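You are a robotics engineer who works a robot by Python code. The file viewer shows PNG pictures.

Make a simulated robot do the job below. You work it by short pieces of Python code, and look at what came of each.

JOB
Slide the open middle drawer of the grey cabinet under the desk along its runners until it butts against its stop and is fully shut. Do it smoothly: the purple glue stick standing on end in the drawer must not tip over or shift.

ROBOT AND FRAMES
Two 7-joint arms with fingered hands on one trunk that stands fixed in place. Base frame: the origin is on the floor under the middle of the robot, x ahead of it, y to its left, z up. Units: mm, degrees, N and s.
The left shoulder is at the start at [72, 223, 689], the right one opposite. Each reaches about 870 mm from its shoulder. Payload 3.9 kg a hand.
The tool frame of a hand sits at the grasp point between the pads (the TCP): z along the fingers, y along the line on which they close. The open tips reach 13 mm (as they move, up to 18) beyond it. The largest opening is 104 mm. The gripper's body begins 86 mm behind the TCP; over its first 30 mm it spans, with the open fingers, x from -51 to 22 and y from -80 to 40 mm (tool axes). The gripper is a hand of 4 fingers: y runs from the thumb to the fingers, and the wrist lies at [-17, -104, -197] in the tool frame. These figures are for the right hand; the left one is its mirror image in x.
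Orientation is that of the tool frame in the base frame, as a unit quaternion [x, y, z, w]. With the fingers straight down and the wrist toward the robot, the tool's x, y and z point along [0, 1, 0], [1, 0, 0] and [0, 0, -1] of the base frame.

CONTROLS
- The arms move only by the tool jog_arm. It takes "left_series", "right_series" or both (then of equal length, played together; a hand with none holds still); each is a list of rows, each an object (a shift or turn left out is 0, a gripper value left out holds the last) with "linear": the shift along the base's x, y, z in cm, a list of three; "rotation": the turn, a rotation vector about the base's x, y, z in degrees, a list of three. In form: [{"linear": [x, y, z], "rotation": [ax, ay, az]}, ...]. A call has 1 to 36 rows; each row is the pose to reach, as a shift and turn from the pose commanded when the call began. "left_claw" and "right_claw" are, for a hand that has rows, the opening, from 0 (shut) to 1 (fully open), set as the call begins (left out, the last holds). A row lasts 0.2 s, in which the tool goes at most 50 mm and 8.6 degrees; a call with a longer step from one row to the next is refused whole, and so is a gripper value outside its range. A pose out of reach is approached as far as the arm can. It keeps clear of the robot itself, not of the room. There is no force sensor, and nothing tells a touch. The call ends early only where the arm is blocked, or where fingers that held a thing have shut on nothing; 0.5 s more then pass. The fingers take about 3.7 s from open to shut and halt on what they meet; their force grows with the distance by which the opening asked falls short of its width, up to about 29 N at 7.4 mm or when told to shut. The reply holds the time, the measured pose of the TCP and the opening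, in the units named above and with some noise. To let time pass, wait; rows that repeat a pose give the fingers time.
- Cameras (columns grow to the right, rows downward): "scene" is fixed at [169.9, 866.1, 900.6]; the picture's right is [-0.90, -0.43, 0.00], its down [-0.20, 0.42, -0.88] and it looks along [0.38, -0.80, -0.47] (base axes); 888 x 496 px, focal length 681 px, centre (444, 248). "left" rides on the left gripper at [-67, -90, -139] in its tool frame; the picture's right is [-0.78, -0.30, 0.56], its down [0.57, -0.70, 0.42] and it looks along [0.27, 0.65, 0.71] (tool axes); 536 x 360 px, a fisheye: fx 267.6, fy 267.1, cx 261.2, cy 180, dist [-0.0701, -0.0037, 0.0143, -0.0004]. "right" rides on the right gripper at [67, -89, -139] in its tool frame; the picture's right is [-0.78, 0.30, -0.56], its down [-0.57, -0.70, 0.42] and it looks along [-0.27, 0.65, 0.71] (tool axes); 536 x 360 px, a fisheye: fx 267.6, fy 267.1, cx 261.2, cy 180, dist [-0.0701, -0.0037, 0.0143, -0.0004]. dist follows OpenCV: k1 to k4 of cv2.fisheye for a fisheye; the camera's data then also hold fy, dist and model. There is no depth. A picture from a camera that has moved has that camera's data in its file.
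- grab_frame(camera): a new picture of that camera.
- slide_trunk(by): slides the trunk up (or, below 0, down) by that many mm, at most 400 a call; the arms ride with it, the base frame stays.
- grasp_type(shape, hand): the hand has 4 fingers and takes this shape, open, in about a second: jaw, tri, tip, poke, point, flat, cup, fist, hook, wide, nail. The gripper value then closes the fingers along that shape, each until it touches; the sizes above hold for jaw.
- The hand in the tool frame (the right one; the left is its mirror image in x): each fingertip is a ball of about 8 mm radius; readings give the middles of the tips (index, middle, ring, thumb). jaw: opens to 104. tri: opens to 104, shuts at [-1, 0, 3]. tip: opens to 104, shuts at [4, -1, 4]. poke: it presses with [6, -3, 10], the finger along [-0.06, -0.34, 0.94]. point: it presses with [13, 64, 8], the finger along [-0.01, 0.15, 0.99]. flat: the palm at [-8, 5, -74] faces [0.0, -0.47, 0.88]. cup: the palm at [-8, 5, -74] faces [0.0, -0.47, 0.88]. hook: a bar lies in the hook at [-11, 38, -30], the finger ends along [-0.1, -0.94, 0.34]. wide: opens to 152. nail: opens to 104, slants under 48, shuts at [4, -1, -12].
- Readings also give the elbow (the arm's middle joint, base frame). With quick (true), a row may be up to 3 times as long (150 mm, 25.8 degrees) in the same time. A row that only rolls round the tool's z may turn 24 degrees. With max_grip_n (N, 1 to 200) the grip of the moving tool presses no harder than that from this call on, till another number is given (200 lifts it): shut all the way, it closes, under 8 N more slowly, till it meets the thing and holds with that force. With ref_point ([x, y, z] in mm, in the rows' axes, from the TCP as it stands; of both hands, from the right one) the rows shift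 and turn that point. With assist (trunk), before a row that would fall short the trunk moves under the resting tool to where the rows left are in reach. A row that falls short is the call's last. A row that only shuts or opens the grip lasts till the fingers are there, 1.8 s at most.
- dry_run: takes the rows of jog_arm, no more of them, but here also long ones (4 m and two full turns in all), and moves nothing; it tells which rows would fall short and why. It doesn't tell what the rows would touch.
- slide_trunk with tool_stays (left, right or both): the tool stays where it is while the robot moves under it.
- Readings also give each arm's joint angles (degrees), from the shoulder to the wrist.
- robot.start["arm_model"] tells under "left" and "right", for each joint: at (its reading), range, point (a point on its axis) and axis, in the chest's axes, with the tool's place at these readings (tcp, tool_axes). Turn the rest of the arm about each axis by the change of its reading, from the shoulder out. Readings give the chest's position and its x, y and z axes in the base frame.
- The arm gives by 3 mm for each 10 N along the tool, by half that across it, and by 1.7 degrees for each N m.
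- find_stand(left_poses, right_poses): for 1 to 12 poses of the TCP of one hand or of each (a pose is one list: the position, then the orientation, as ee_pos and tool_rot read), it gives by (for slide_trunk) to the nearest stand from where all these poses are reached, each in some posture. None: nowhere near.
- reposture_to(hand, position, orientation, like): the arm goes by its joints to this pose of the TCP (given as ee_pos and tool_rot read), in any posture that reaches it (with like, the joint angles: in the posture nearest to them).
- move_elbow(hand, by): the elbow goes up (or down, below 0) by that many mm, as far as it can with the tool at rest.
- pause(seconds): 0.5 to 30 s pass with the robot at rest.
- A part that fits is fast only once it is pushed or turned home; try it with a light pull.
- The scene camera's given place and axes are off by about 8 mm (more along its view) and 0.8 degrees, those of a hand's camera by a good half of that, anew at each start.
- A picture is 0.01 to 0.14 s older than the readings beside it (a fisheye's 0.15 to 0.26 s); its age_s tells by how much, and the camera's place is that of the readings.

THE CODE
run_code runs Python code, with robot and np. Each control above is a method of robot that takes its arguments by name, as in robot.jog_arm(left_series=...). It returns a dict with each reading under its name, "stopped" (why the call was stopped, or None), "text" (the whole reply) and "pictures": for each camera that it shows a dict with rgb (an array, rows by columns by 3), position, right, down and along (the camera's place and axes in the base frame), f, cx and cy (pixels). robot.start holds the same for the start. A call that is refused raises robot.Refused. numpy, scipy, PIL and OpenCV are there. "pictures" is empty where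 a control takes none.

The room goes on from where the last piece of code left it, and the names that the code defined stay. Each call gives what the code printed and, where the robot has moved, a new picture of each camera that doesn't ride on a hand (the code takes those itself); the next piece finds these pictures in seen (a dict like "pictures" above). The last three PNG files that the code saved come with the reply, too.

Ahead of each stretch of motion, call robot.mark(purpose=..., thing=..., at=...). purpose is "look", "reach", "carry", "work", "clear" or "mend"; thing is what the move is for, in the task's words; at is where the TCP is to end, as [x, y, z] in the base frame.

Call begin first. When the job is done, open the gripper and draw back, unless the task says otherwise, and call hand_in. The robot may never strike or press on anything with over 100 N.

Request:
begin()

```text
The code runs in /workdir/runs/start0.
clock: 0.0
left_ee_pos: [454.7, 402.5, 644.3]
left_tool_rot: [0.707, 0.707, 0.0, 0.0]
left_gripper_width: 103.7
left_shape: jaw
left_fingertips: [[-12.5, 59.0, 2.6], [11.9, 59.5, 4.2], [35.3, 59.9, -0.7], [0.3, -60.0, 0.7]]
left_joint angles: [6.6, 64.9, 31.3, 130.5, 71.3, -102.8, 27.0]
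left_elbow: [120.2, 490.7, 584.3]
right_ee_pos: [556.2, 55.1, 620.8]
right_tool_rot: [0.707, 0.708, 0.0, 0.0]
right_gripper_width: 103.8
right_shape: jaw
right_fingertips: [[12.3, 59.8, 2.5], [-10.6, 59.9, 4.2], [-35.1, 59.4, -0.1], [-0.4, -59.9, 0.7]]
right_joint angles: [94.1, 40.0, -62.1, 90.1, -114.3, 89.9, -112.5]
right_elbow: [363.9, -289.1, 768.4]
trunk travel left (down, up): [-142.0, 798.0]
chest position: [1.1, 0.2, 690.3]
chest axes: [[1.0, 0.0004, -0.0001], [-0.0004, 1.0, -0.0001], [0.0001, 0.0001, 1.0]]
at 0 s; pictures: scene
```

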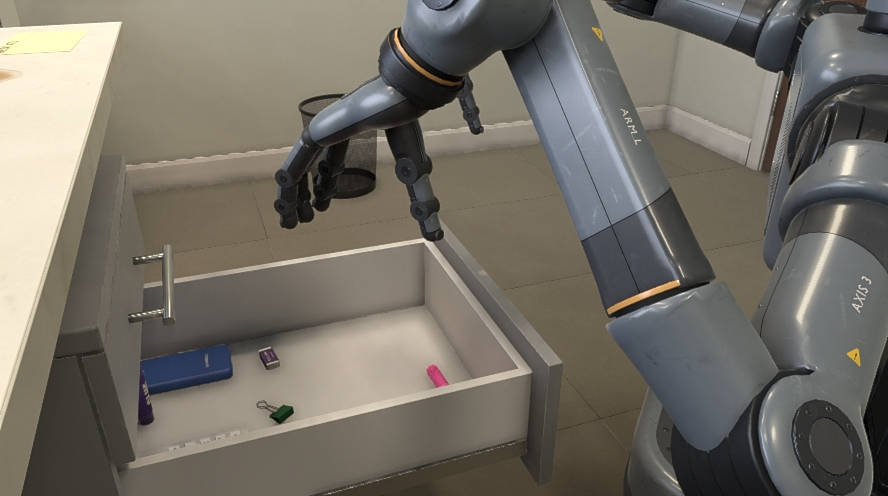

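```python
from PIL import Image
import json
def save(p,name,s=1):
    im=Image.fromarray(np.asarray(p['rgb']).astype(np.uint8))
    if s!=1: im=im.resize((int(im.width*s),int(im.height*s)),Image.LANCZOS)
    im.save(name)
P0={}
for c in ['scene','left','right']:
    r=robot.grab_frame(camera=c)
    p=r['pictures'][c];P0[c]=p
    print(c,{k:v for k,v in p.items() if k!='rgb'})
    save(p,c+'0.png',2)
print(robot.start['arm_model'])
print(r['text'])
```

```text
scene {'position': array([169.9, 866.1, 900.6]), 'right': array([-0.9046, -0.4263,  0.    ]), 'down': array([-0.1986,  0.4214, -0.8849]), 'along': array([ 0.3772, -0.8005, -0.4658]), 'f': 681.4, 'cx': 444.0, 'cy': 248.0, 'age_s': 0.032}
left {'position': array([365. , 335.2, 783.6]), 'right': array([-0.2964, -0.7752, -0.5579]), 'down': array([-0.7018,  0.573 , -0.4232]), 'along': array([ 0.6478,  0.2661, -0.7139]), 'f': 267.6, 'cx': 261.2, 'cy': 180.0, 'fy': 267.1, 'dist': array([-0.0701, -0.0037,  0.0143, -0.0004]), 'model': 'fisheye', 'age_s': 0.223}
right {'position': array([464.9, 121.3, 761.7]), 'right': array([ 0.2974, -0.7756,  0.5567]), 'down': array([-0.7011, -0.5733, -0.4241]), 'along': array([ 0.6481, -0.2642, -0.7143]), 'f': 267.6, 'cx': 261.2, 'cy': 180.0, 'fy': 267.1, 'dist': array([-0.0701, -0.0037,  0.0143, -0.0004]), 'model': 'fisheye', 'age_s': 0.195}
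{'left': {'at': [6.64, 64.91, 31.32, 130.55, 71.28, -102.84, 26.97], 'range': [[-66.0, 170.0], [-23.0, 147.0], [-147.0, 147.0], [2.0, 144.0], [-164.0, 164.0], [-115.0, 115.0], [-172.0, 172.0]], 'point': [[69.9, 153.4, 0.1], [72.3, 222.9, 0.2], [79.0, 301.4, -36.2], [118.7, 490.2, -104.3], [197.2, 466.1, -26.5], [349.3, 418.5, 152.6], [382.4, 418.5, 108.7]], 'axis': [[0.0, -0.9553, -0.2957], [0.9933, -0.0342, 0.1106], [-0.0779, -0.9044, 0.4195], [0.5895, -0.3811, -0.7122], [-0.5603, 0.4421, -0.7004], [-0.3619, -0.8913, -0.2732], [-0.6019, -0.0004, 0.7986]], 'slides': [False, False, False, False, False, False, False], 'tcp': [453.8, 401.8, -43.9], 'tool_axes': [[-0.0003, 1.0, 0.0002], [1.0, 0.0003, 0.0], [0.0, 0.0002, -1.0]]}, 'right': {'at': [94.12, 40.0, -62.05, 90.11, -114.26, 89.89, -112.51], 'range': [[-66.0, 170.0], [-23.0, 147.0], [-147.0, 147.0], [2.0, 144.0], [-164.0, 164.0], [-115.0, 115.0], [-172.0, 172.0]], 'point': [[69.9, -153.6, 0.1], [90.4, -216.6, 21.1], [170.1, -247.1, 36.5], [365.4, -290.6, 79.4], [426.2, -200.2, 109.7], [451.7, 37.5, 128.6], [484.8, 37.5, 84.7]], 'axis': [[0.0, -0.9554, 0.2954], [0.072, -0.2946, -0.9529], [0.9194, -0.3508, 0.1779], [-0.2448, -0.1563, 0.9569], [0.306, 0.924, 0.2292], [-0.7382, 0.3824, -0.5557], [0.6017, 0.0009, -0.7987]], 'slides': [False, False, False, False, False, False, False], 'tcp': [556.1, 54.5, -68.0], 'tool_axes': [[-0.001, 1.0, 0.0003], [1.0, 0.001, -0.0001], [-0.0001, 0.0003, -1.0]]}}
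taken
at 0 s; pictures: scene0.png, left0.png, right0.png
```

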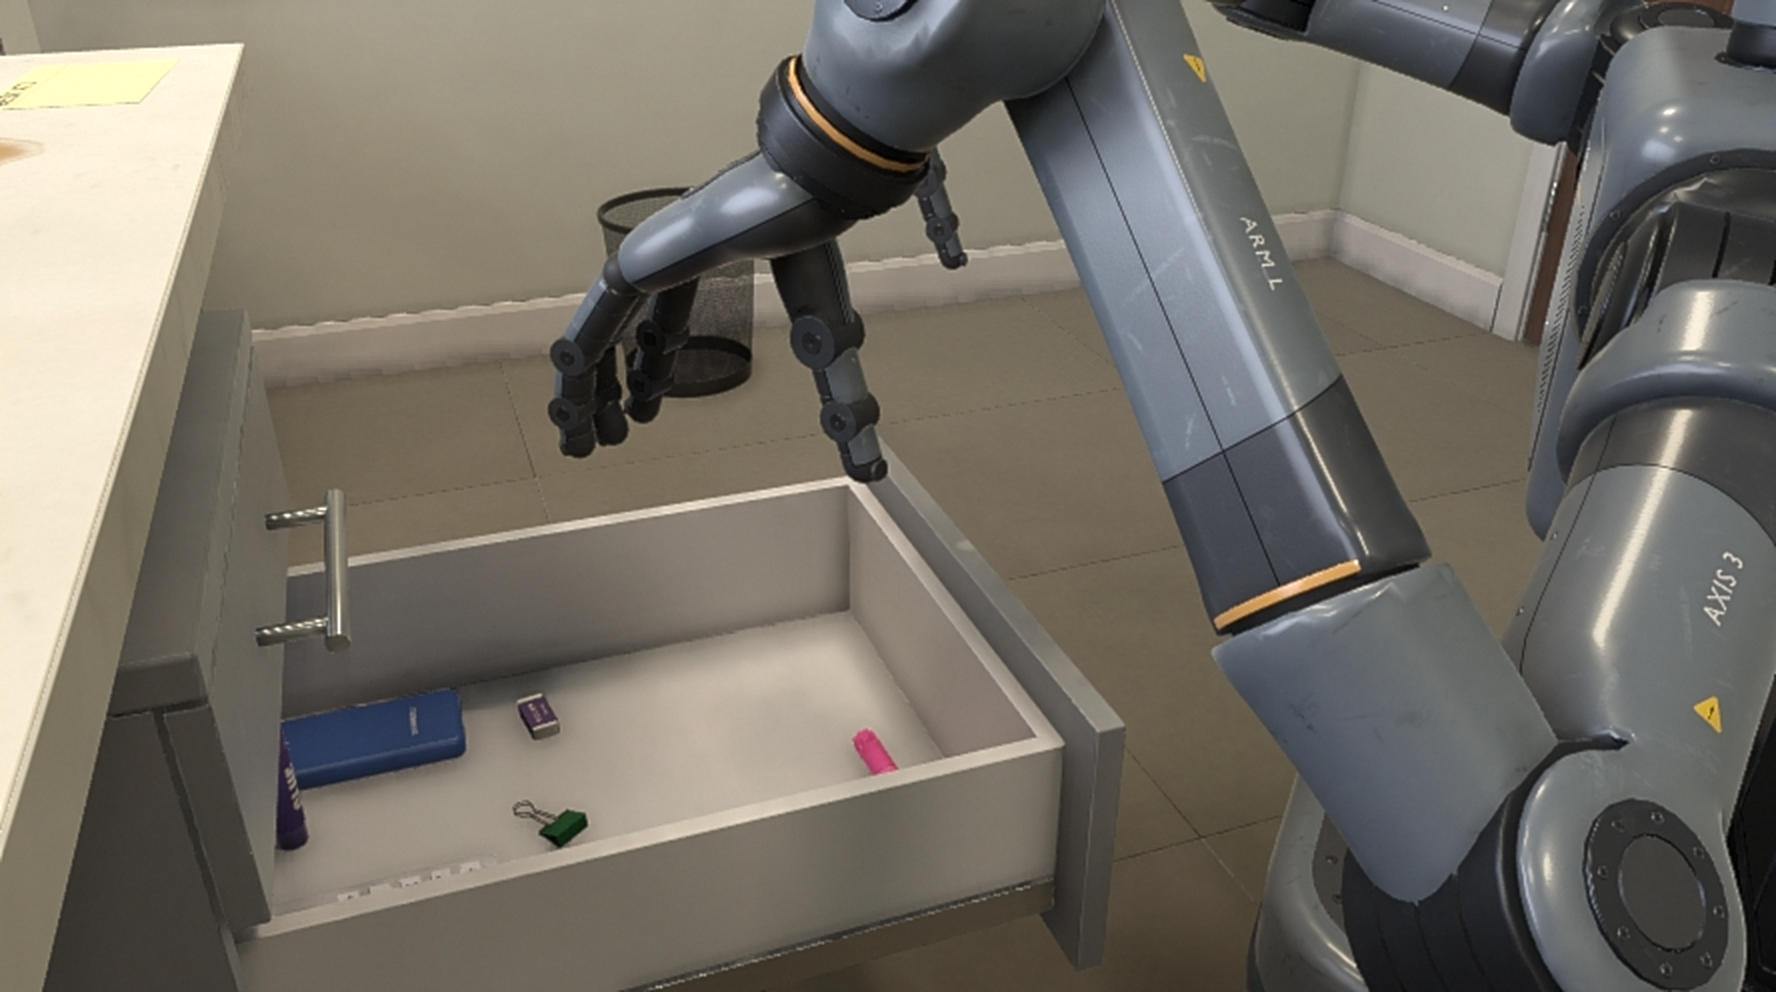

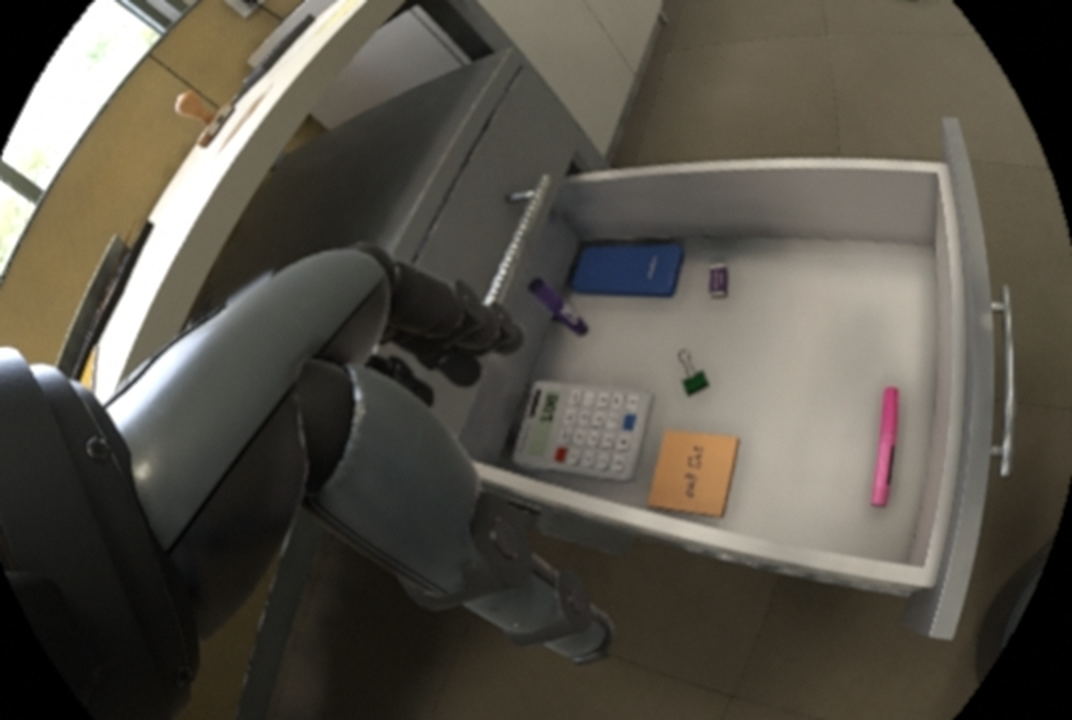

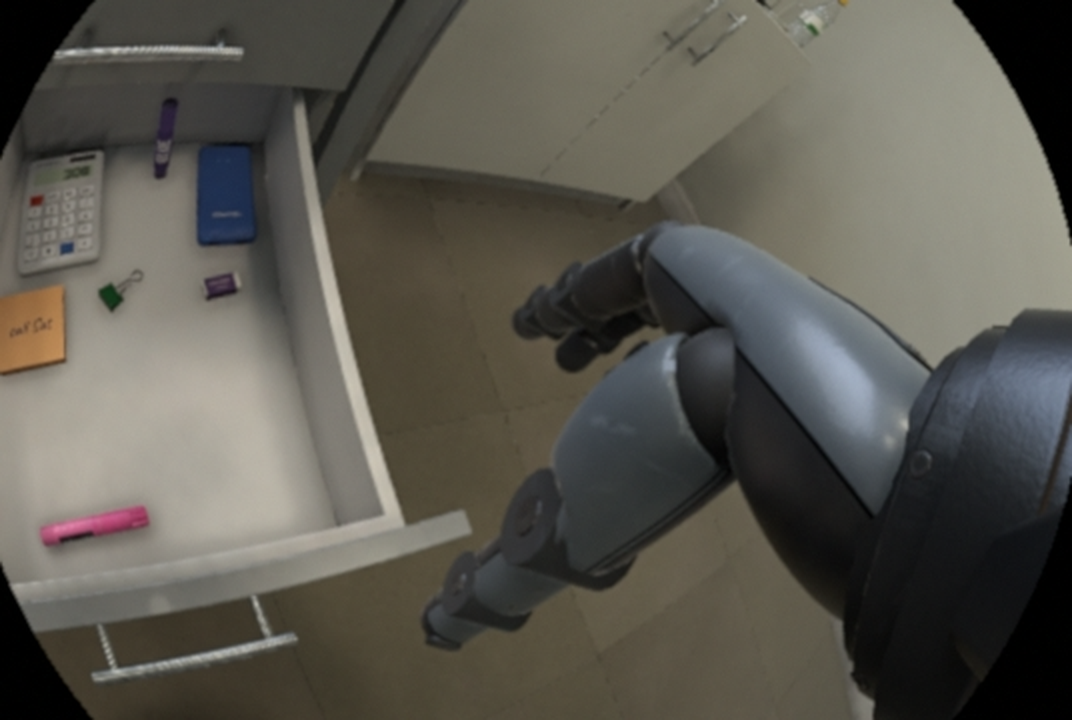

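```python
import cv2
def ray(p,u,v):
    if p.get('model')=='fisheye':
        K=np.array([[p['f'],0,p['cx']],[0,p['fy'],p['cy']],[0,0,1.]])
        xd=(u-p['cx'])/p['f'];yd=(v-p['cy'])/p['fy']
        td=np.hypot(xd,yd);k=p['dist'];t=td
        for i in range(30):
            t-= (t*(1+k[0]*t**2+k[1]*t**4+k[2]*t**6+k[3]*t**8)-td)/(1+3*k[0]*t**2+5*k[1]*t**4+7*k[2]*t**6+9*k[3]*t**8)
        d=np.array([xd/td*np.sin(t),yd/td*np.sin(t),np.cos(t)])
    else:
        d=np.array([(u-p['cx'])/p['f'],(v-p['cy'])/p['f'],1.])
    d=d[0]*np.array(p['right'])+d[1]*np.array(p['down'])+d[2]*np.array(p['along'])
    return np.array(p['position'],float),d/np.linalg.norm(d)
def proj(p,X):
    X=np.atleast_2d(X)-np.array(p['position'])
    x=X@p['right'];y=X@p['down'];z=X@p['along']
    if p.get('model')=='fisheye':
        r=np.hypot(x,y);t=np.arctan2(r,z);k=p['dist']
        td=t*(1+k[0]*t**2+k[1]*t**4+k[2]*t**6+k[3]*t**8)
        return np.c_[p['cx']+p['f']*td*x/r,p['cy']+p['fy']*td*y/r]
    return np.c_[p['cx']+p['f']*x/z,p['cy']+p['f']*y/z]
def tri(obs):
    A=np.zeros((3,3));b=np.zeros(3);R=[]
    for p,u,v in obs:
        o,d=ray(p,u,v);M=np.eye(3)-np.outer(d,d);A+=M;b+=M@o;R.append((o,M))
    X=np.linalg.solve(A,b)
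    return X.round(1),[round(np.linalg.norm(M@(X-o)),1) for o,M in R]
def onz(p,u,v,z):
    o,d=ray(p,u,v);return (o+d*(z-o[2])/d[2]).round(1)
S,L,Rr=P0['scene'],P0['left'],P0['right']
def h(p,u,v): return (p,u/2-.25,v/2-.25)
pts={
'panel L outer top':[h(S,1124,727),h(L,953,637)],
'panel L inner top':[h(S,1100,730),h(L,930,637)],
'panel R outer top':[h(L,958,119),h(Rr,471,533)],
'panel R inner top':[h(L,944,119),h(Rr,464,511)],
'handle R':[h(L,1006,287),h(Rr,297,638)],
'handle L':[h(L,1006,474),h(Rr,93,678)],
'top handle R':[h(S,335,492),h(L,547,176),h(Rr,243,52)],
'box R front inner':[h(S,849,484),h(L,938,172),h(Rr,386,517)],
'box L front inner':[h(S,1037,738),h(L,922,568)],
'glue base':[h(S,292,842),h(L,582,329),h(Rr,160,174)],
'glue top':[h(L,535,286),h(Rr,171,102)],
'eraser':[h(S,538,714),h(L,718,280),h(Rr,222,285)],
'clip':[h(S,563,826),h(L,695,382),h(Rr,111,296)],
'pink R end':[h(S,863,737),h(L,891,389),h(Rr,147,516)],
'cab top R corner':[h(S,246,311),h(L,511,49)],
}
for k,o in pts.items(): print(k,*tri(o))
def crop(p,box,name,s=5,g=1.0):
    a=np.asarray(p['rgb']).astype(float)/255
    a=(a**g*255).astype(np.uint8)
    im=Image.fromarray(a).crop(box);im.resize((im.width*s,im.height*s),Image.BICUBIC).save(name)
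crop(S,(0,130,260,496),'a.png',4,0.6)
crop(L,(220,0,536,340),'b.png',4,0.7)
crop(Rr,(0,0,280,360),'c.png',4,0.7)
```

```text
panel L outer top [302.2 285.8 457.4] [np.float64(3.2), np.float64(3.2)]
panel L inner top [312.2 298.3 460.7] [np.float64(2.7), np.float64(2.7)]
panel R outer top [590.7  -7.3 453.5] [np.float64(2.4), np.float64(2.4)]
panel R inner top [602.6   2.5 451.5] [np.float64(2.9), np.float64(2.9)]
handle R [476.3  50.2 366.5] [np.float64(1.6), np.float64(1.6)]
handle L [357.9 170.1 372. ] [np.float64(0.2), np.float64(0.2)]
top handle R [775.2 349.7 518.5] [np.float64(5.9), np.float64(6.7), np.float64(3.1)]
box R front inner [584.1  43.6 424.4] [np.float64(6.3), np.float64(4.6), np.float64(1.7)]
box L front inner [351.8 279.2 428.6] [np.float64(3.0), np.float64(3.0)]
glue base [780.2 432.2 311.3] [np.float64(5.6), np.float64(5.2), np.float64(4.3)]
glue top [770.4 427.3 420.8] [np.float64(2.1), np.float64(2.1)]
eraser [716.6 269.1 319. ] [np.float64(5.8), np.float64(4.6), np.float64(2.3)]
clip [631.2 353.4 317.3] [np.float64(5.8), np.float64(4.1), np.float64(2.8)]
pink R end [497.5 198.  322.7] [np.float64(5.9), np.float64(3.0), np.float64(2.9)]
cab top R corner [903.2 285.6 592.1] [np.float64(3.4), np.float64(3.4)]
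at 0 s; pictures: a.png, b.png, c.png
```

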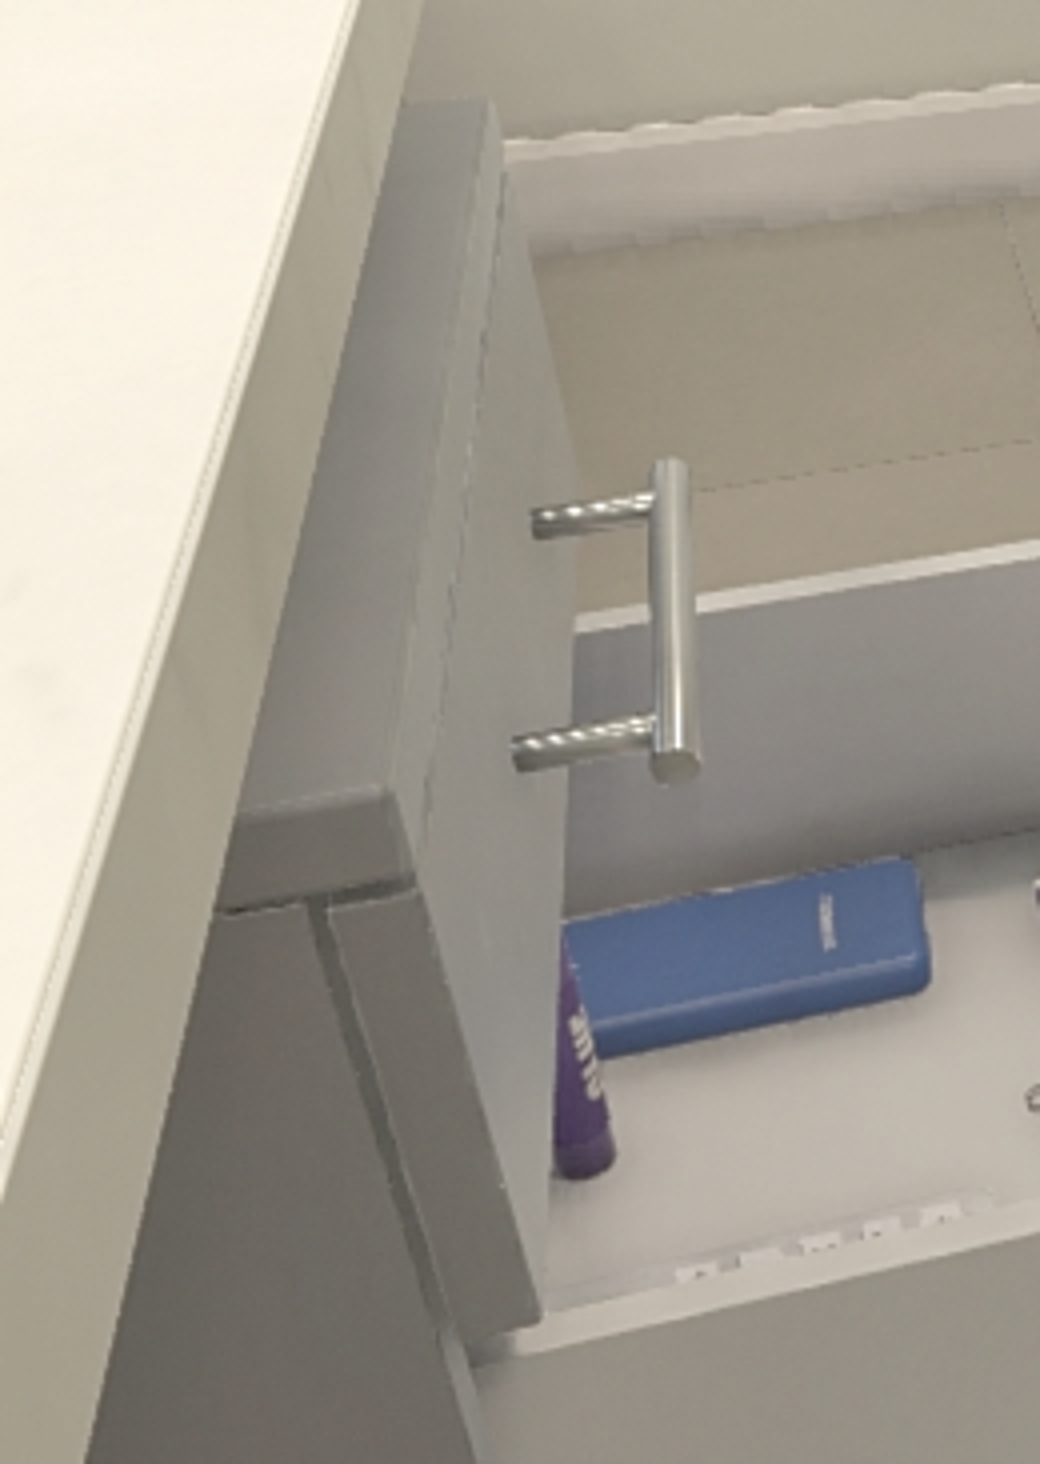

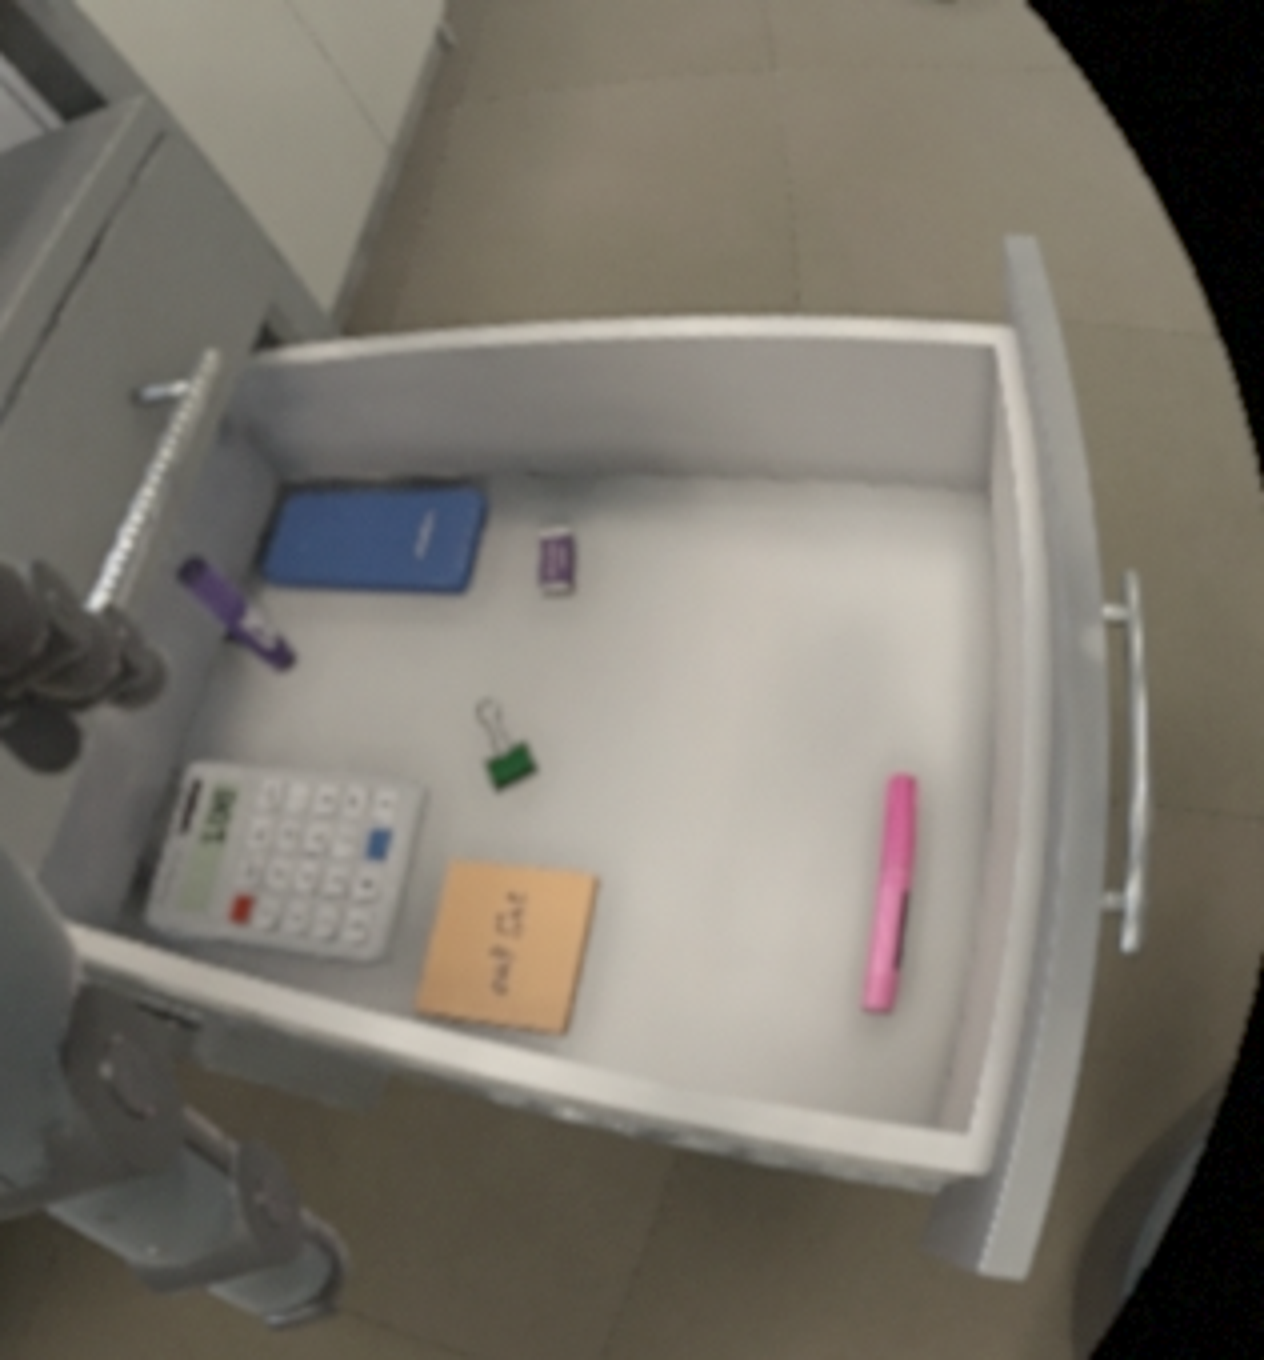

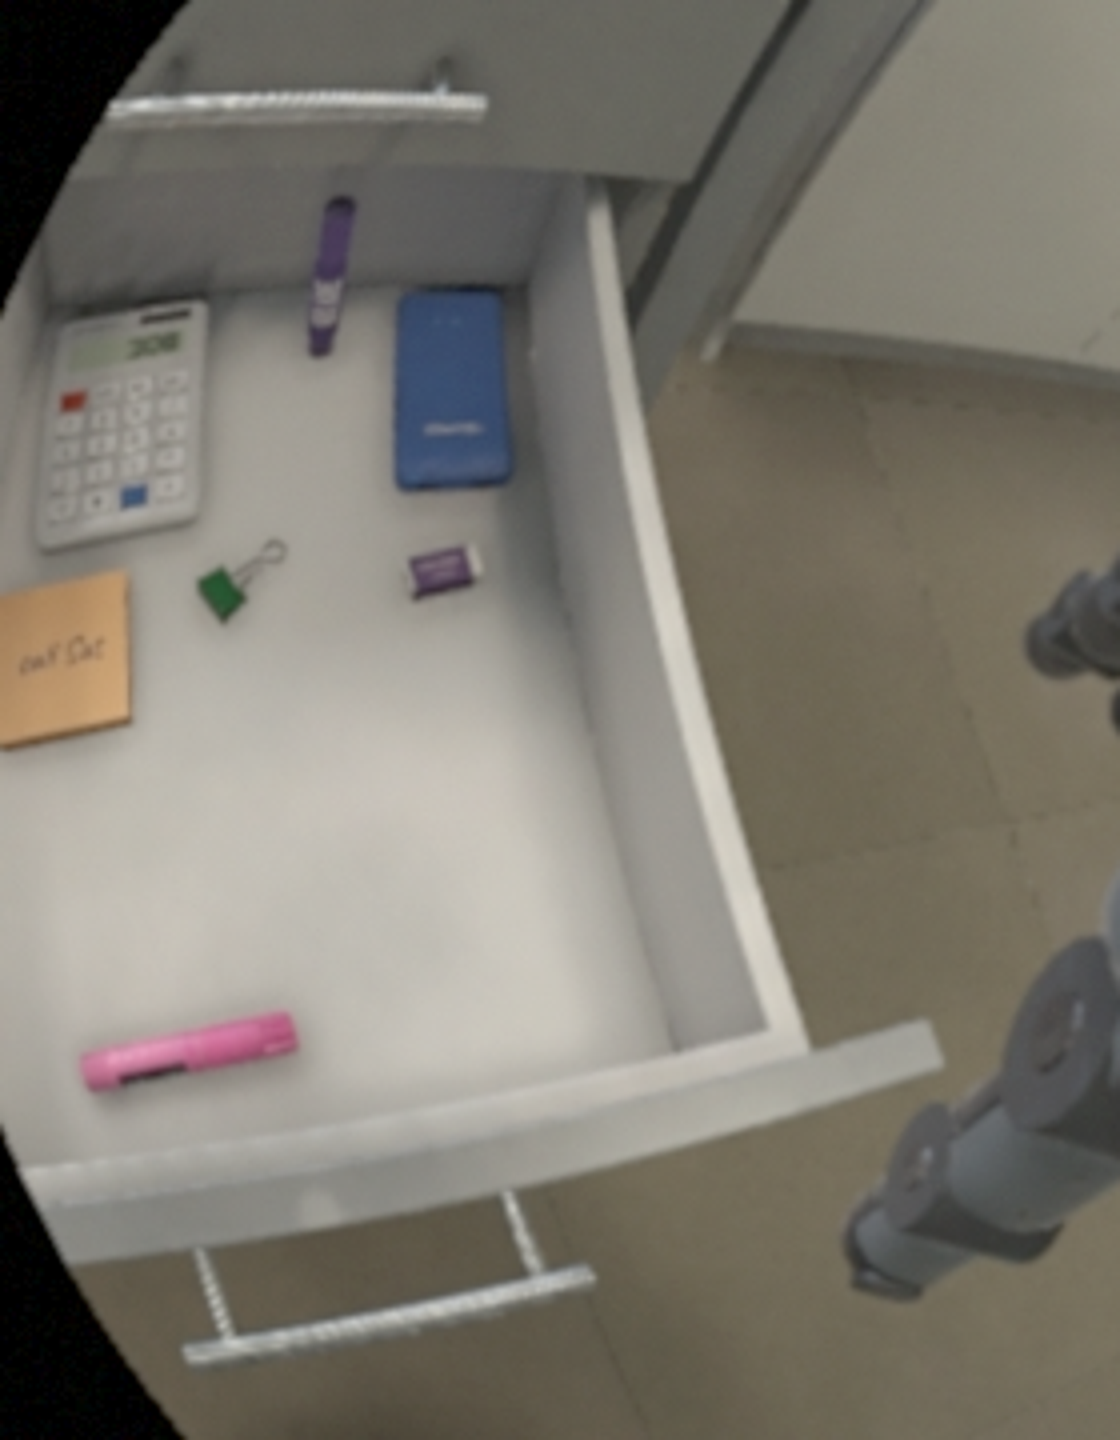

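```python
crop(S,(400,200,600,496),'a.png',5,0.7)
crop(S,(260,100,500,260),'b.png',6,0.6)
```

```text
at 0 s; pictures: a.png, b.png
```

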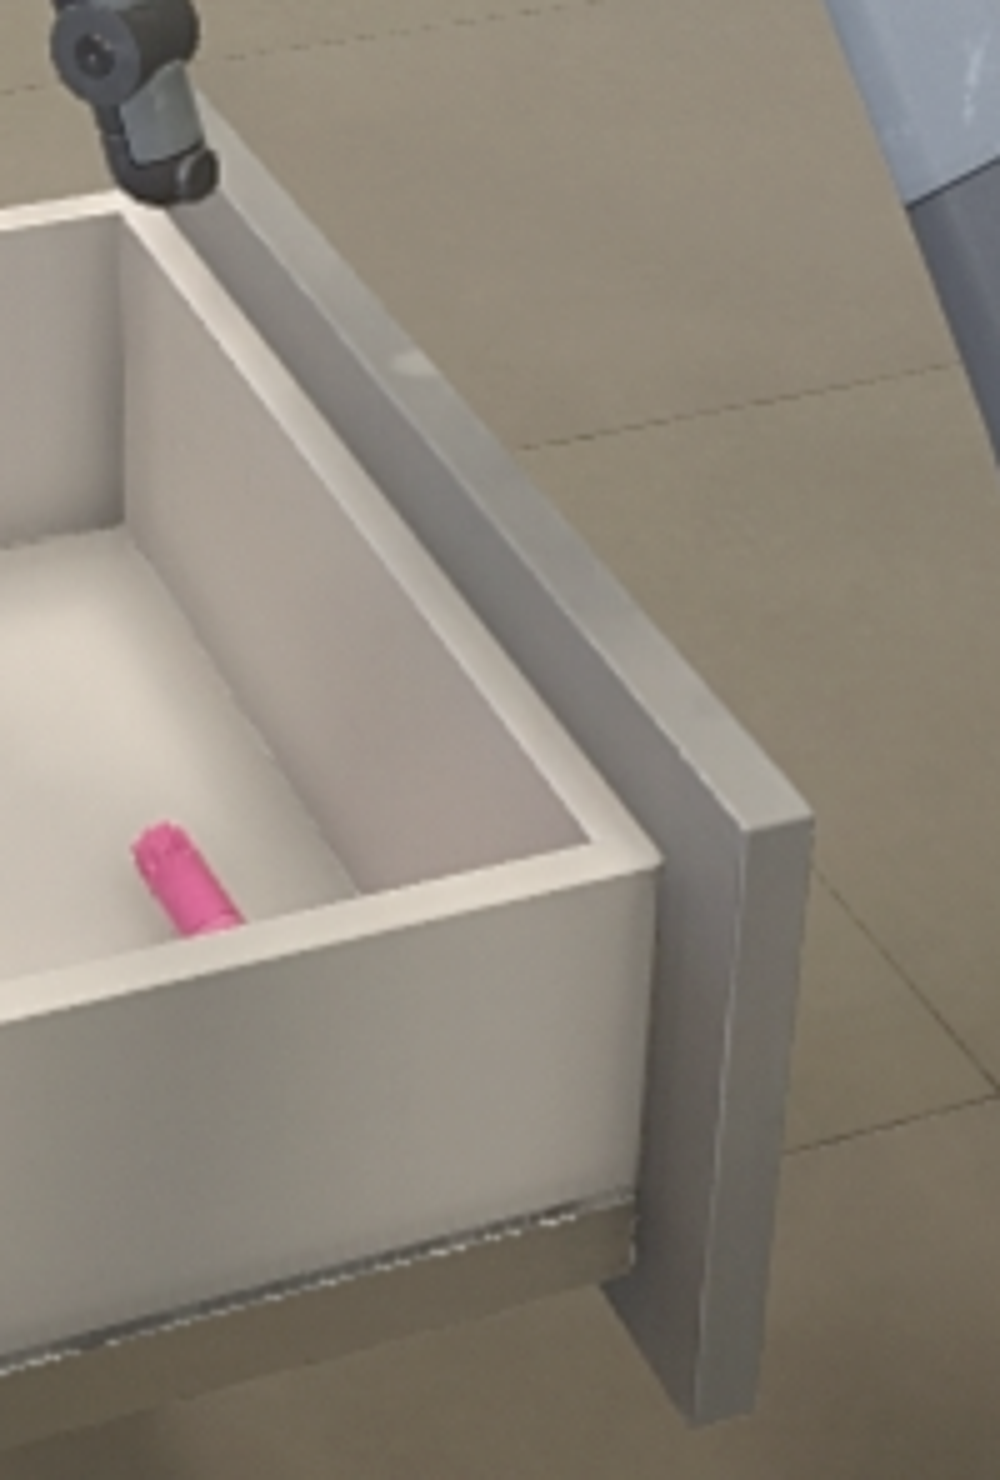

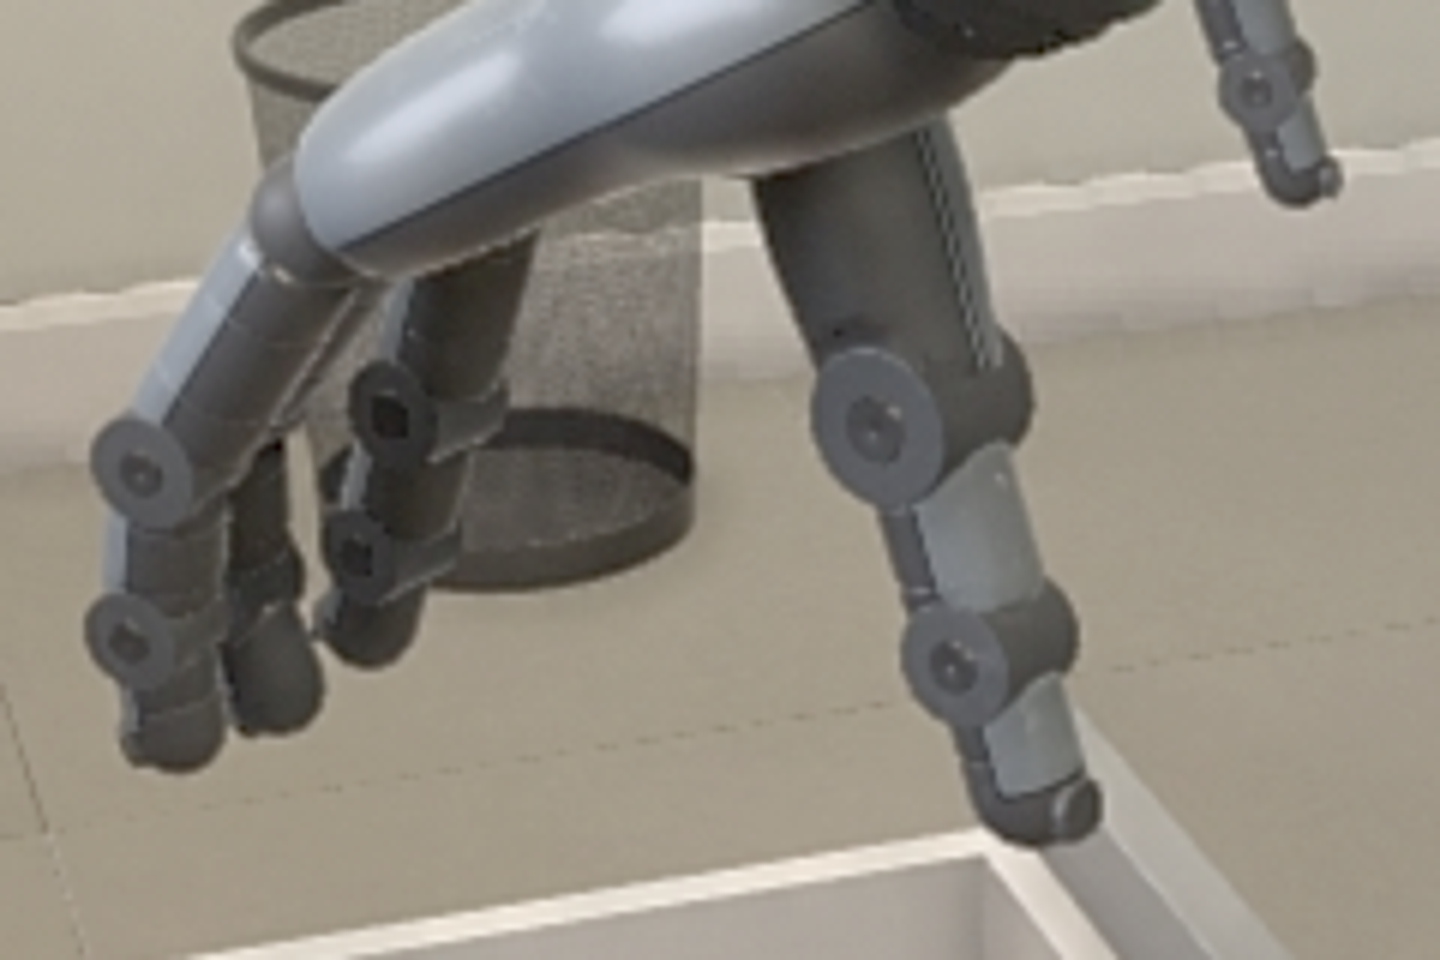

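```python
from scipy.optimize import least_squares
from scipy.spatial.transform import Rotation as Ro, Slerp
st=robot.start
def tips(r,side):
    return np.array(r[side+'_ee_pos'])+Ro.from_quat(r[side+'_tool_rot']).apply(np.array(r[side+'_fingertips']))
TL,TR=tips(st,'left'),tips(st,'right')
def px(o,s): return lambda u,v:(o[0]+u/s-.5,o[1]+v/s-.5)
sa=px((0,130),4);sb=px((400,200),5);sc=px((260,100),6);lb=px((220,0),4);rc=px((0,0),4);x2=px((0,0),2)
names=dict(ox=446,oy=139,psi=44.5,W=206,zt=455,zb=290,th=17,D=420,hl=84,hs=40,hz=369,hz2=518,zc=592,bi=165,bf=30,zbx=426,zf=310,zt2=570,pl=64,Wc=208,gs=440,gt=-20,gz=420)
keys=list(names)
def M(q,s,t,z):
    a=np.radians(q['psi']);return np.array([q['ox']+s*np.cos(a)-t*np.sin(a),q['oy']+s*np.sin(a)+t*np.cos(a),z])
OBS=[
('S',sa(388,788),'D,Wc,zc'),('S',sa(491,99),'D,-Wc,zc'),('S',sa(415,890),'D,W,zt2'),('S',sa(328,908),'D+th,W,zt2'),
('S',sa(541,1322),'D,W,zt+3'),('S',sa(466,1342),'D+th,W,zt+3'),('S',sa(677,765),'D-hs,hl,hz2'),('S',sa(671,472),'D-hs,-hl,hz2'),
('S',sa(518,753),'D,pl,hz2'),('S',sa(536,523),'D,-pl,hz2'),
('S',sb(813,817),'0,W,zt'),('S',sb(746,831),'th,W,zt'),('S',sb(756,1410),'0,W,zb'),('S',sb(696,1427),'th,W,zb'),
('S',sb(591,842),'bf,bi,zbx'),('S',sb(121,212),'bf,-bi,zbx'),('S',sb(126,524),'bf,-bi,zf'),('S',sa(586,1156),'gs,gt,zf'),
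('L',lb(1035,236),'0,-W,zt'),('L',lb(1005,236),'th,-W,zt'),('L',lb(1025,1279),'0,W,zt'),('L',lb(980,1273),'th,W,zt'),
('L',lb(1131,572),'-hs,-hl,hz'),('L',lb(1130,948),'-hs,hl,hz'),('L',lb(213,353),'D-hs,-hl,hz2'),('L',lb(138,394),'D,-pl,hz2'),
('L',lb(141,96),'D,-Wc,zc'),('L',lb(165,131),'D,-W,zt2'),('L',lb(272,303),'D,-W,zt+3'),('L',lb(996,346),'bf,-bi,zbx'),('L',lb(970,1136),'bf,bi,zbx'),('L',lb(985,492),'bf,-bi,zf'),
('L',lb(284,659),'gs,gt,zf'),('L',lb(192,571),'gs,gt,gz'),
('R',rc(944,1064),'0,-W,zt'),('R',rc(928,1018),'th,-W,zt'),('R',rc(594,1274),'-hs,-hl,hz'),('R',rc(186,1356),'-hs,hl,hz'),
('R',rc(540,1285),'-hs,-pl,hz'),('R',rc(232,1349),'-hs,pl,hz'),('R',rc(486,106),'D-hs,-hl,hz2'),('R',rc(686,183),'D,-W,zt+3'),
('R',rc(769,1028),'bf,-bi,zbx'),('R',rc(443,68),'D,-pl,hz2'),('R',rc(178,70),'D,pl,hz2'),('R',rc(320,347),'gs,gt,zf'),('R',rc(342,206),'gs,gt,gz'),
]
CTL=[('S',sc(1035,795),TL[3]),('S',sc(175,722),TL[2]),('S',sc(274,686),TL[0]),('S',sc(1298,175),TR[3])]
def adj(p,e):
    q=dict(p);R=Ro.from_rotvec(np.radians(e[3:6]))
    q['position']=np.array(p['position'])+e[:3]
    for k in['right','down','along']:q[k]=R.apply(np.array(p[k]))
    return q
def unpack(x):
    q=dict(zip(keys,x));e=x[len(keys):].reshape(3,6)
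    return q,{'S':adj(S,e[0]),'L':adj(L,e[1]),'R':adj(Rr,e[2])},e
def res(x):
    q,C,e=unpack(x);r=[]
    for c,uv,ex in OBS: r+=list((proj(C[c],M(q,*eval(ex,{},q)))[0]-uv)/0.6)
    for c,uv,X in CTL: r+=list((proj(C[c],X)[0]-uv)/1.5)
    r+=list(e[0,:3]/6)+list(e[0,3:]/.5)+list(e[1,:3]/3)+list(e[1,3:]/.3)+list(e[2,:3]/3)+list(e[2,3:]/.3)
    return np.array(r)
sol=least_squares(res,np.r_[list(names.values()),np.zeros(18)],loss='soft_l1')
Q,CAM,E=unpack(sol.x)
sd=np.sqrt(np.diag(np.linalg.inv(sol.jac.T@sol.jac)))
for k,s_ in zip(keys,sd): print(k,round(Q[k],1),'+-',round(s_,1))
print(E.round(2));rr=res(sol.x)
print('rms px',np.sqrt(np.mean((rr[:2*len(OBS)]*.6)**2)), (rr[2*len(OBS):2*len(OBS)+8]*1.5).round(1))
for i,o in enumerate(OBS):
    if np.abs(rr[2*i:2*i+2]).max()>1.6: print(o,rr[2*i:2*i+2]*.6)
a=np.radians(Q['psi']);n=np.array([np.cos(a),np.sin(a),0]);t=np.array([-np.sin(a),np.cos(a),0]);O=np.array([Q['ox'],Q['oy'],0])
def toC(X): X=np.array(X)-O; return np.array([X@n,X@t,X[...,2]]).T.round(1)
# desk edge
for z in (700,720,740,760): print(z,toC(onz(CAM['S'],121.5,21.5,z)),toC(onz(CAM['S'],0,418,z)))
```

```text
ox 445.6 +- 1.7
oy 139.3 +- 2.7
psi 45.0 +- 0.2
W 206.4 +- 1.6
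zt 458.1 +- 2.1
zb 285.9 +- 3.3
th 15.8 +- 0.4
D 416.9 +- 3.0
hl 83.8 +- 0.8
hs 38.4 +- 0.5
hz 375.1 +- 3.2
hz2 519.7 +- 1.9
zc 600.6 +- 1.6
bi 163.9 +- 1.3
bf 29.6 +- 0.6
zbx 427.7 +- 2.4
zf 316.9 +- 3.3
zt2 576.2 +- 1.6
pl 63.5 +- 0.7
Wc 206.8 +- 1.8
gs 439.7 +- 3.4
gt -30.7 +- 1.1
gz 418.1 +- 3.1
[[-2.23 -2.92 -3.6  -0.15 -0.06 -0.25]
 [ 1.38  0.4   3.59 -0.03 -0.05  0.08]
 [-0.81 -0.75  0.98  0.05 -0.12 -0.52]]
rms px 0.9617112820491417 [-1.6  0.2 -0.9  1.2 15.3 -9.5  1.1 -0.6]
('S', (122.25, 154.25), 'D,-Wc,zc') [ 0.97255066 -0.20961186]
('S', (116.0, 465.0), 'D+th,W,zt+3') [-1.06320473  0.24010989]
('S', (129.0, 317.75), 'D,pl,hz2') [-1.49287349 -0.0270248 ]
('S', (133.5, 260.25), 'D,-pl,hz2') [-1.13240908  0.20247395]
('L', (502.0, 236.5), '-hs,hl,hz') [0.30944008 0.96901465]
('L', (254.0, 98.0), 'D,-pl,hz2') [-1.4299866   1.11191312]
('L', (260.75, 32.25), 'D,-W,zt2') [ 0.97210278 -0.42012934]
('L', (287.5, 75.25), 'D,-W,zt+3') [ 2.60284472 -7.50004263]
('L', (465.75, 122.5), 'bf,-bi,zf') [1.0822492  0.04398211]
('R', (121.0, 26.0), 'D-hs,-hl,hz2') [-0.59102023  1.03468468]
('R', (110.25, 16.5), 'D,-pl,hz2') [ 0.14380862 -1.19311689]
('R', (44.0, 17.0), 'D,pl,hz2') [-0.52214537 -1.34843265]
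700 [ 418.5 -621.   700. ] [415.6 435.8 700. ]
720 [ 408.1 -486.   720. ] [405.5 463.5 720. ]
740 [ 397.6 -351.1  740. ] [395.3 491.2 740. ]
760 [ 387.2 -216.1  760. ] [385.2 518.8 760. ]
at 0 s; pictures: none, as the robot has not moved
```

```python
Z=np.array([0,0,1.])
def Rtool(p,yaw=45):
    a=np.radians(yaw);nn=np.array([np.cos(a),np.sin(a),0]);p=np.radians(p)
    return Ro.from_matrix(np.c_[np.cross(Z,nn),nn*np.sin(p)+Z*np.cos(p),nn*np.cos(p)-Z*np.sin(p)])
TIP=np.array([11.9,59.5,4.2])
def C2B(s,tt,z): return O+s*n+tt*t+z*Z
def rows(poses,p0,R0): return [{'linear':list(map(float,(p-p0)/10)),'rotation':list(map(float,np.degrees((R*R0.inv()).as_rotvec())))} for p,R in poses]
p0=np.array(st['left_ee_pos']);R0=Ro.from_quat(st['left_tool_rot'])
for pit in (40,50,60):
  for tt in (0,60):
    R=Rtool(pit)
    ps=[(C2B(s,tt,z)-R.apply(TIP),R) for s,z in [(-40,540),(-35,420),(100,420),(250,420),(415,420)]]
    r=robot.dry_run(left_series=rows(ps,p0,R0))
    print(pit,tt,ps[1][0].round(),ps[-1][0].round(),'wrist',(ps[1][0]+R.apply([17,-104,-197])).round(),r['text'])
print(r.keys())
```

```text
40 0 [400.  77. 377.] [718. 395. 377.] wrist [234. -65. 424.] left hand would fall short: row 1, 2, 3, 4, 5 (row 1: joint 4 at its end (1 is at the shoulder); short by 314.0 mm and 57.0 degrees; another posture of the arm reaches the last pose; with assist the robot looks for a place from which the rows are in reach)
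left fingertips at the last pose, as now bent (base frame): [[754.0, 414.0, 421.0], [739.0, 432.0, 421.0], [720.0, 447.0, 424.0], [691.0, 368.0, 331.0]]
40 60 [358. 119. 377.] [676. 437. 377.] wrist [192. -23. 424.] left hand would fall short: row 1, 2, 3, 4, 5 (row 1: joint 4 at its end (1 is at the shoulder); short by 293.0 mm and 58.0 degrees; another posture of the arm reaches the last pose; with assist the robot looks for a place from which the rows are in reach)
left fingertips at the last pose, as now bent (base frame): [[712.0, 457.0, 421.0], [697.0, 474.0, 421.0], [677.0, 489.0, 424.0], [648.0, 410.0, 331.0]]
50 0 [395.  72. 385.] [713. 390. 385.] wrist [237. -62. 469.] left hand would fall short: row 1, 2, 3, 4, 5 (row 1: joint 4 at its end (1 is at the shoulder); short by 309.0 mm and 50.0 degrees; another posture of the arm reaches the last pose; with assist the robot looks for a place from which the rows are in reach)
left fingertips at the last pose, as now bent (base frame): [[754.0, 414.0, 422.0], [739.0, 432.0, 421.0], [720.0, 447.0, 424.0], [680.0, 358.0, 347.0]]
50 60 [353. 114. 385.] [671. 433. 385.] wrist [195. -19. 469.] left hand would fall short: row 1, 2, 3, 4, 5 (row 1: joint 4 at its end (1 is at the shoulder); short by 290.0 mm and 51.0 degrees; another posture of the arm reaches the last pose; with assist the robot looks for a place from which the rows are in reach)
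left fingertips at the last pose, as now bent (base frame): [[712.0, 457.0, 422.0], [697.0, 474.0, 421.0], [678.0, 489.0, 424.0], [638.0, 400.0, 347.0]]
60 0 [391.  68. 394.] [710. 386. 394.] wrist [246. -53. 512.] left hand would fall short: row 1, 2, 3, 4, 5 (row 1: joint 4 at its end (1 is at the shoulder); short by 308.0 mm and 45.0 degrees; another posture of the arm reaches the last pose; with assist the robot looks for a place from which the rows are in reach)
left fingertips at the last pose, as now bent (base frame): [[754.0, 415.0, 422.0], [739.0, 432.0, 421.0], [721.0, 447.0, 425.0], [672.0, 349.0, 364.0]]
60 60 [349. 111. 394.] [667. 429. 394.] wrist [204. -11. 512.] left hand would fall short: row 1, 2, 3, 4, 5 (row 1: joint 4 at its end (1 is at the shoulder); short by 288.0 mm and 45.0 degrees; another posture of the arm reaches the last pose; with assist the robot looks for a place from which the rows are in reach)
left fingertips at the last pose, as now bent (base frame): [[712.0, 457.0, 422.0], [697.0, 474.0, 421.0], [678.0, 490.0, 425.0], [630.0, 392.0, 364.0]]
dict_keys(['stopped', 'text', 'left hand would fall short', 'left fingertips at the last pose, as now bent (base frame)', 'pictures'])
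at 0 s; pictures: scene
```

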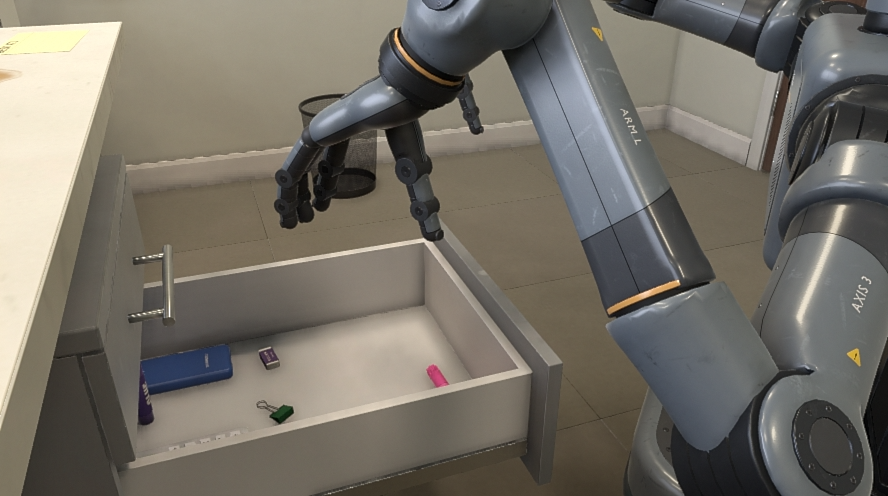

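```python
AM=st['arm_model']['left'];CH=np.array(st['chest position'])
AT=np.array(AM['at']);RG=np.array(AM['range']);PT=np.array(AM['point']);AX=np.array(AM['axis'])
def fk(q,dz=0):
    R=np.eye(3);T=np.zeros(3);P=[];A=[]
    for i in range(7):
        P.append(R@PT[i]+T);A.append(R@AX[i])
        Ri=cv2.Rodrigues(AX[i]*np.radians(q[i]-AT[i]))[0]
        T=T+R@(PT[i]-Ri@PT[i]);R=R@Ri
    off=CH+[0,0,dz]
    return R@np.array(AM['tcp'])+T+off,R@np.array(AM['tool_axes']).T,np.array(P)+off,np.array(A)
def ik(q,p,R,dz=0,it=30,ns=0.0):
    q=q.copy();Rm=R.as_matrix()
    for k in range(it):
        x,Rx,P,A=fk(q,dz)
        e=np.r_[(p-x)/300,cv2.Rodrigues(Rm@Rx.T)[0].ravel()]
        J=np.r_[np.cross(A,x-P).T/300,A.T]
        Jp=J.T@np.linalg.inv(J@J.T+1e-4*np.eye(6))
        u=(q-RG.mean(1))/(np.ptp(RG,axis=1)/2)
        dq=Jp@e+(np.eye(7)-Jp@J)@(-ns*u**5)*(k<it-4)
        m=np.abs(dq).max()
        if m>.2:dq*=.2/m
        q=np.clip(q+np.degrees(dq),RG[:,0],RG[:,1])
    x,Rx,P,A=fk(q,dz)
    return q,np.linalg.norm(p-x),P
for j4 in (2,30,60,90,120,130,140,144):
    q=AT.copy();q[3]=j4;P=fk(q)[2];print(j4,np.linalg.norm(P[5]-P[1]).round())
# finger joints in the tool frame
for nm,uv,y in [('MCP',sc(285,210),438),('PIP',sc(143,472),448),('DIP',sc(128,642),447),('back',sc(470,10),420)]:
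    o,d=ray(CAM['S'],*uv);X=o+d*(y-o[1])/d[1];print(nm,R0.inv().apply(X-p0).round())
WR=np.array([17,-104,-197.])
SH=np.array([73,223,690.])
def reach(p1,R1,dz=0,N=14):
    w0=p0+R0.apply(WR)-SH;w1=p1+R1.apply(WR)-SH-[0,0,dz];sl=Slerp([0,1],Ro.concatenate([R0,R1]));q=AT.copy()
    for u in np.linspace(0,1,N)[1:]:
        w=w0*(1-u)+w1*u;w*=(np.linalg.norm(w0)*(1-u)+np.linalg.norm(w1)*u)/np.linalg.norm(w)
        R=sl(u);q,e,P=ik(q,SH+[0,0,dz*u]+w-R.apply(WR),R,dz*u,12,0.08)
    return q,e,P
for dz in (0,120):
 for yaw in (0,20,45):
  for pit in (55,70,85):
    R=Rtool(pit,yaw);p=C2B(-30,0,420)-R.apply(TIP)
    q,e,P=reach(p,R,dz)
    print(dz,yaw,pit,q.round(),round(e,1),'elbow',P[3].round(),'wrist',P[5].round())
```

```text
2 635.0
30 641.0
60 605.0
90 529.0
120 418.0
130 374.0
140 328.0
144 309.0
MCP [ 35.  31. -82.]
PIP [ 46.  51. -46.]
DIP [ 45.  58. -19.]
back [  18.   11. -107.]
0 0 55 [-25.  42. -52. 136. -67. -57.  81.] 0.0 elbow [-37. 392. 478.] wrist [175. 123. 490.]
0 0 70 [ -9.  47. -60. 144. -39. -78.  70.] 17.6 elbow [ 42. 419. 477.] wrist [206. 122. 539.]
0 0 85 [  1.  44. -54. 144. -13. -96.  63.] 54.8 elbow [ 94. 405. 465.] wrist [265. 122. 566.]
0 20 55 [ -4.  31. -69. 126. -65. -93.  85.] 0.0 elbow [ 60. 349. 429.] wrist [188.  37. 490.]
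0 20 70 [  11.   35.  -73.  137.  -39. -109.   86.] 0.0 elbow [140. 365. 446.] wrist [213.  46. 553.]
0 20 85 [  30.   45.  -73.  144.   -1. -115.  101.] 14.9 elbow [225. 393. 507.] wrist [262.  59. 595.]
0 45 55 [  -2.    6.  -62.  107.  -74. -109.   85.] 0.0 elbow [ 73. 227. 400.] wrist [245. -55. 490.]
0 45 70 [  94.   29. -111.  136.   61. -115.  172.] 7.7 elbow [380. 246. 728.] wrist [263. -36. 553.]
0 45 85 [  80.   43.  -95.  141.   55. -115.  160.] 0.1 elbow [359. 329. 688.] wrist [293.  -6. 606.]
120 0 55 [-38.  23. -37. 112. -94. -31. 102.] 0.0 elbow [-99. 305. 585.] wrist [175. 123. 490.]
120 0 70 [-22.  38. -53. 125. -52. -56.  77.] 0.0 elbow [-24. 380. 583.] wrist [202. 123. 553.]
120 0 85 [ -4.  47. -60. 135. -22. -76.  73.] 0.0 elbow [ 65. 418. 595.] wrist [244. 123. 606.]
120 20 55 [-14.  26. -62. 105. -74. -78. 101.] 0.0 elbow [ 12. 326. 544.] wrist [188.  37. 490.]
120 20 70 [ -6.  31. -67. 118. -50. -87.  92.] 0.0 elbow [ 53. 350. 549.] wrist [213.  46. 553.]
120 20 85 [  8.  38. -70. 128. -22. -98.  93.] 0.0 elbow [124. 379. 570.] wrist [253.  61. 606.]
120 45 55 [  -3.    8.  -63.   89.  -68. -103.  105.] 0.0 elbow [ 67. 237. 520.] wrist [245. -55. 490.]
120 45 70 [   4.   15.  -68.  103.  -45. -111.  103.] 0.0 elbow [107. 269. 525.] wrist [263. -36. 553.]
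120 45 85 [  21.   27.  -74.  118.   -9. -115.  117.] 15.6 elbow [192. 322. 563.] wrist [293.  -7. 606.]
at 0 s; pictures: none, as the robot has not moved
```

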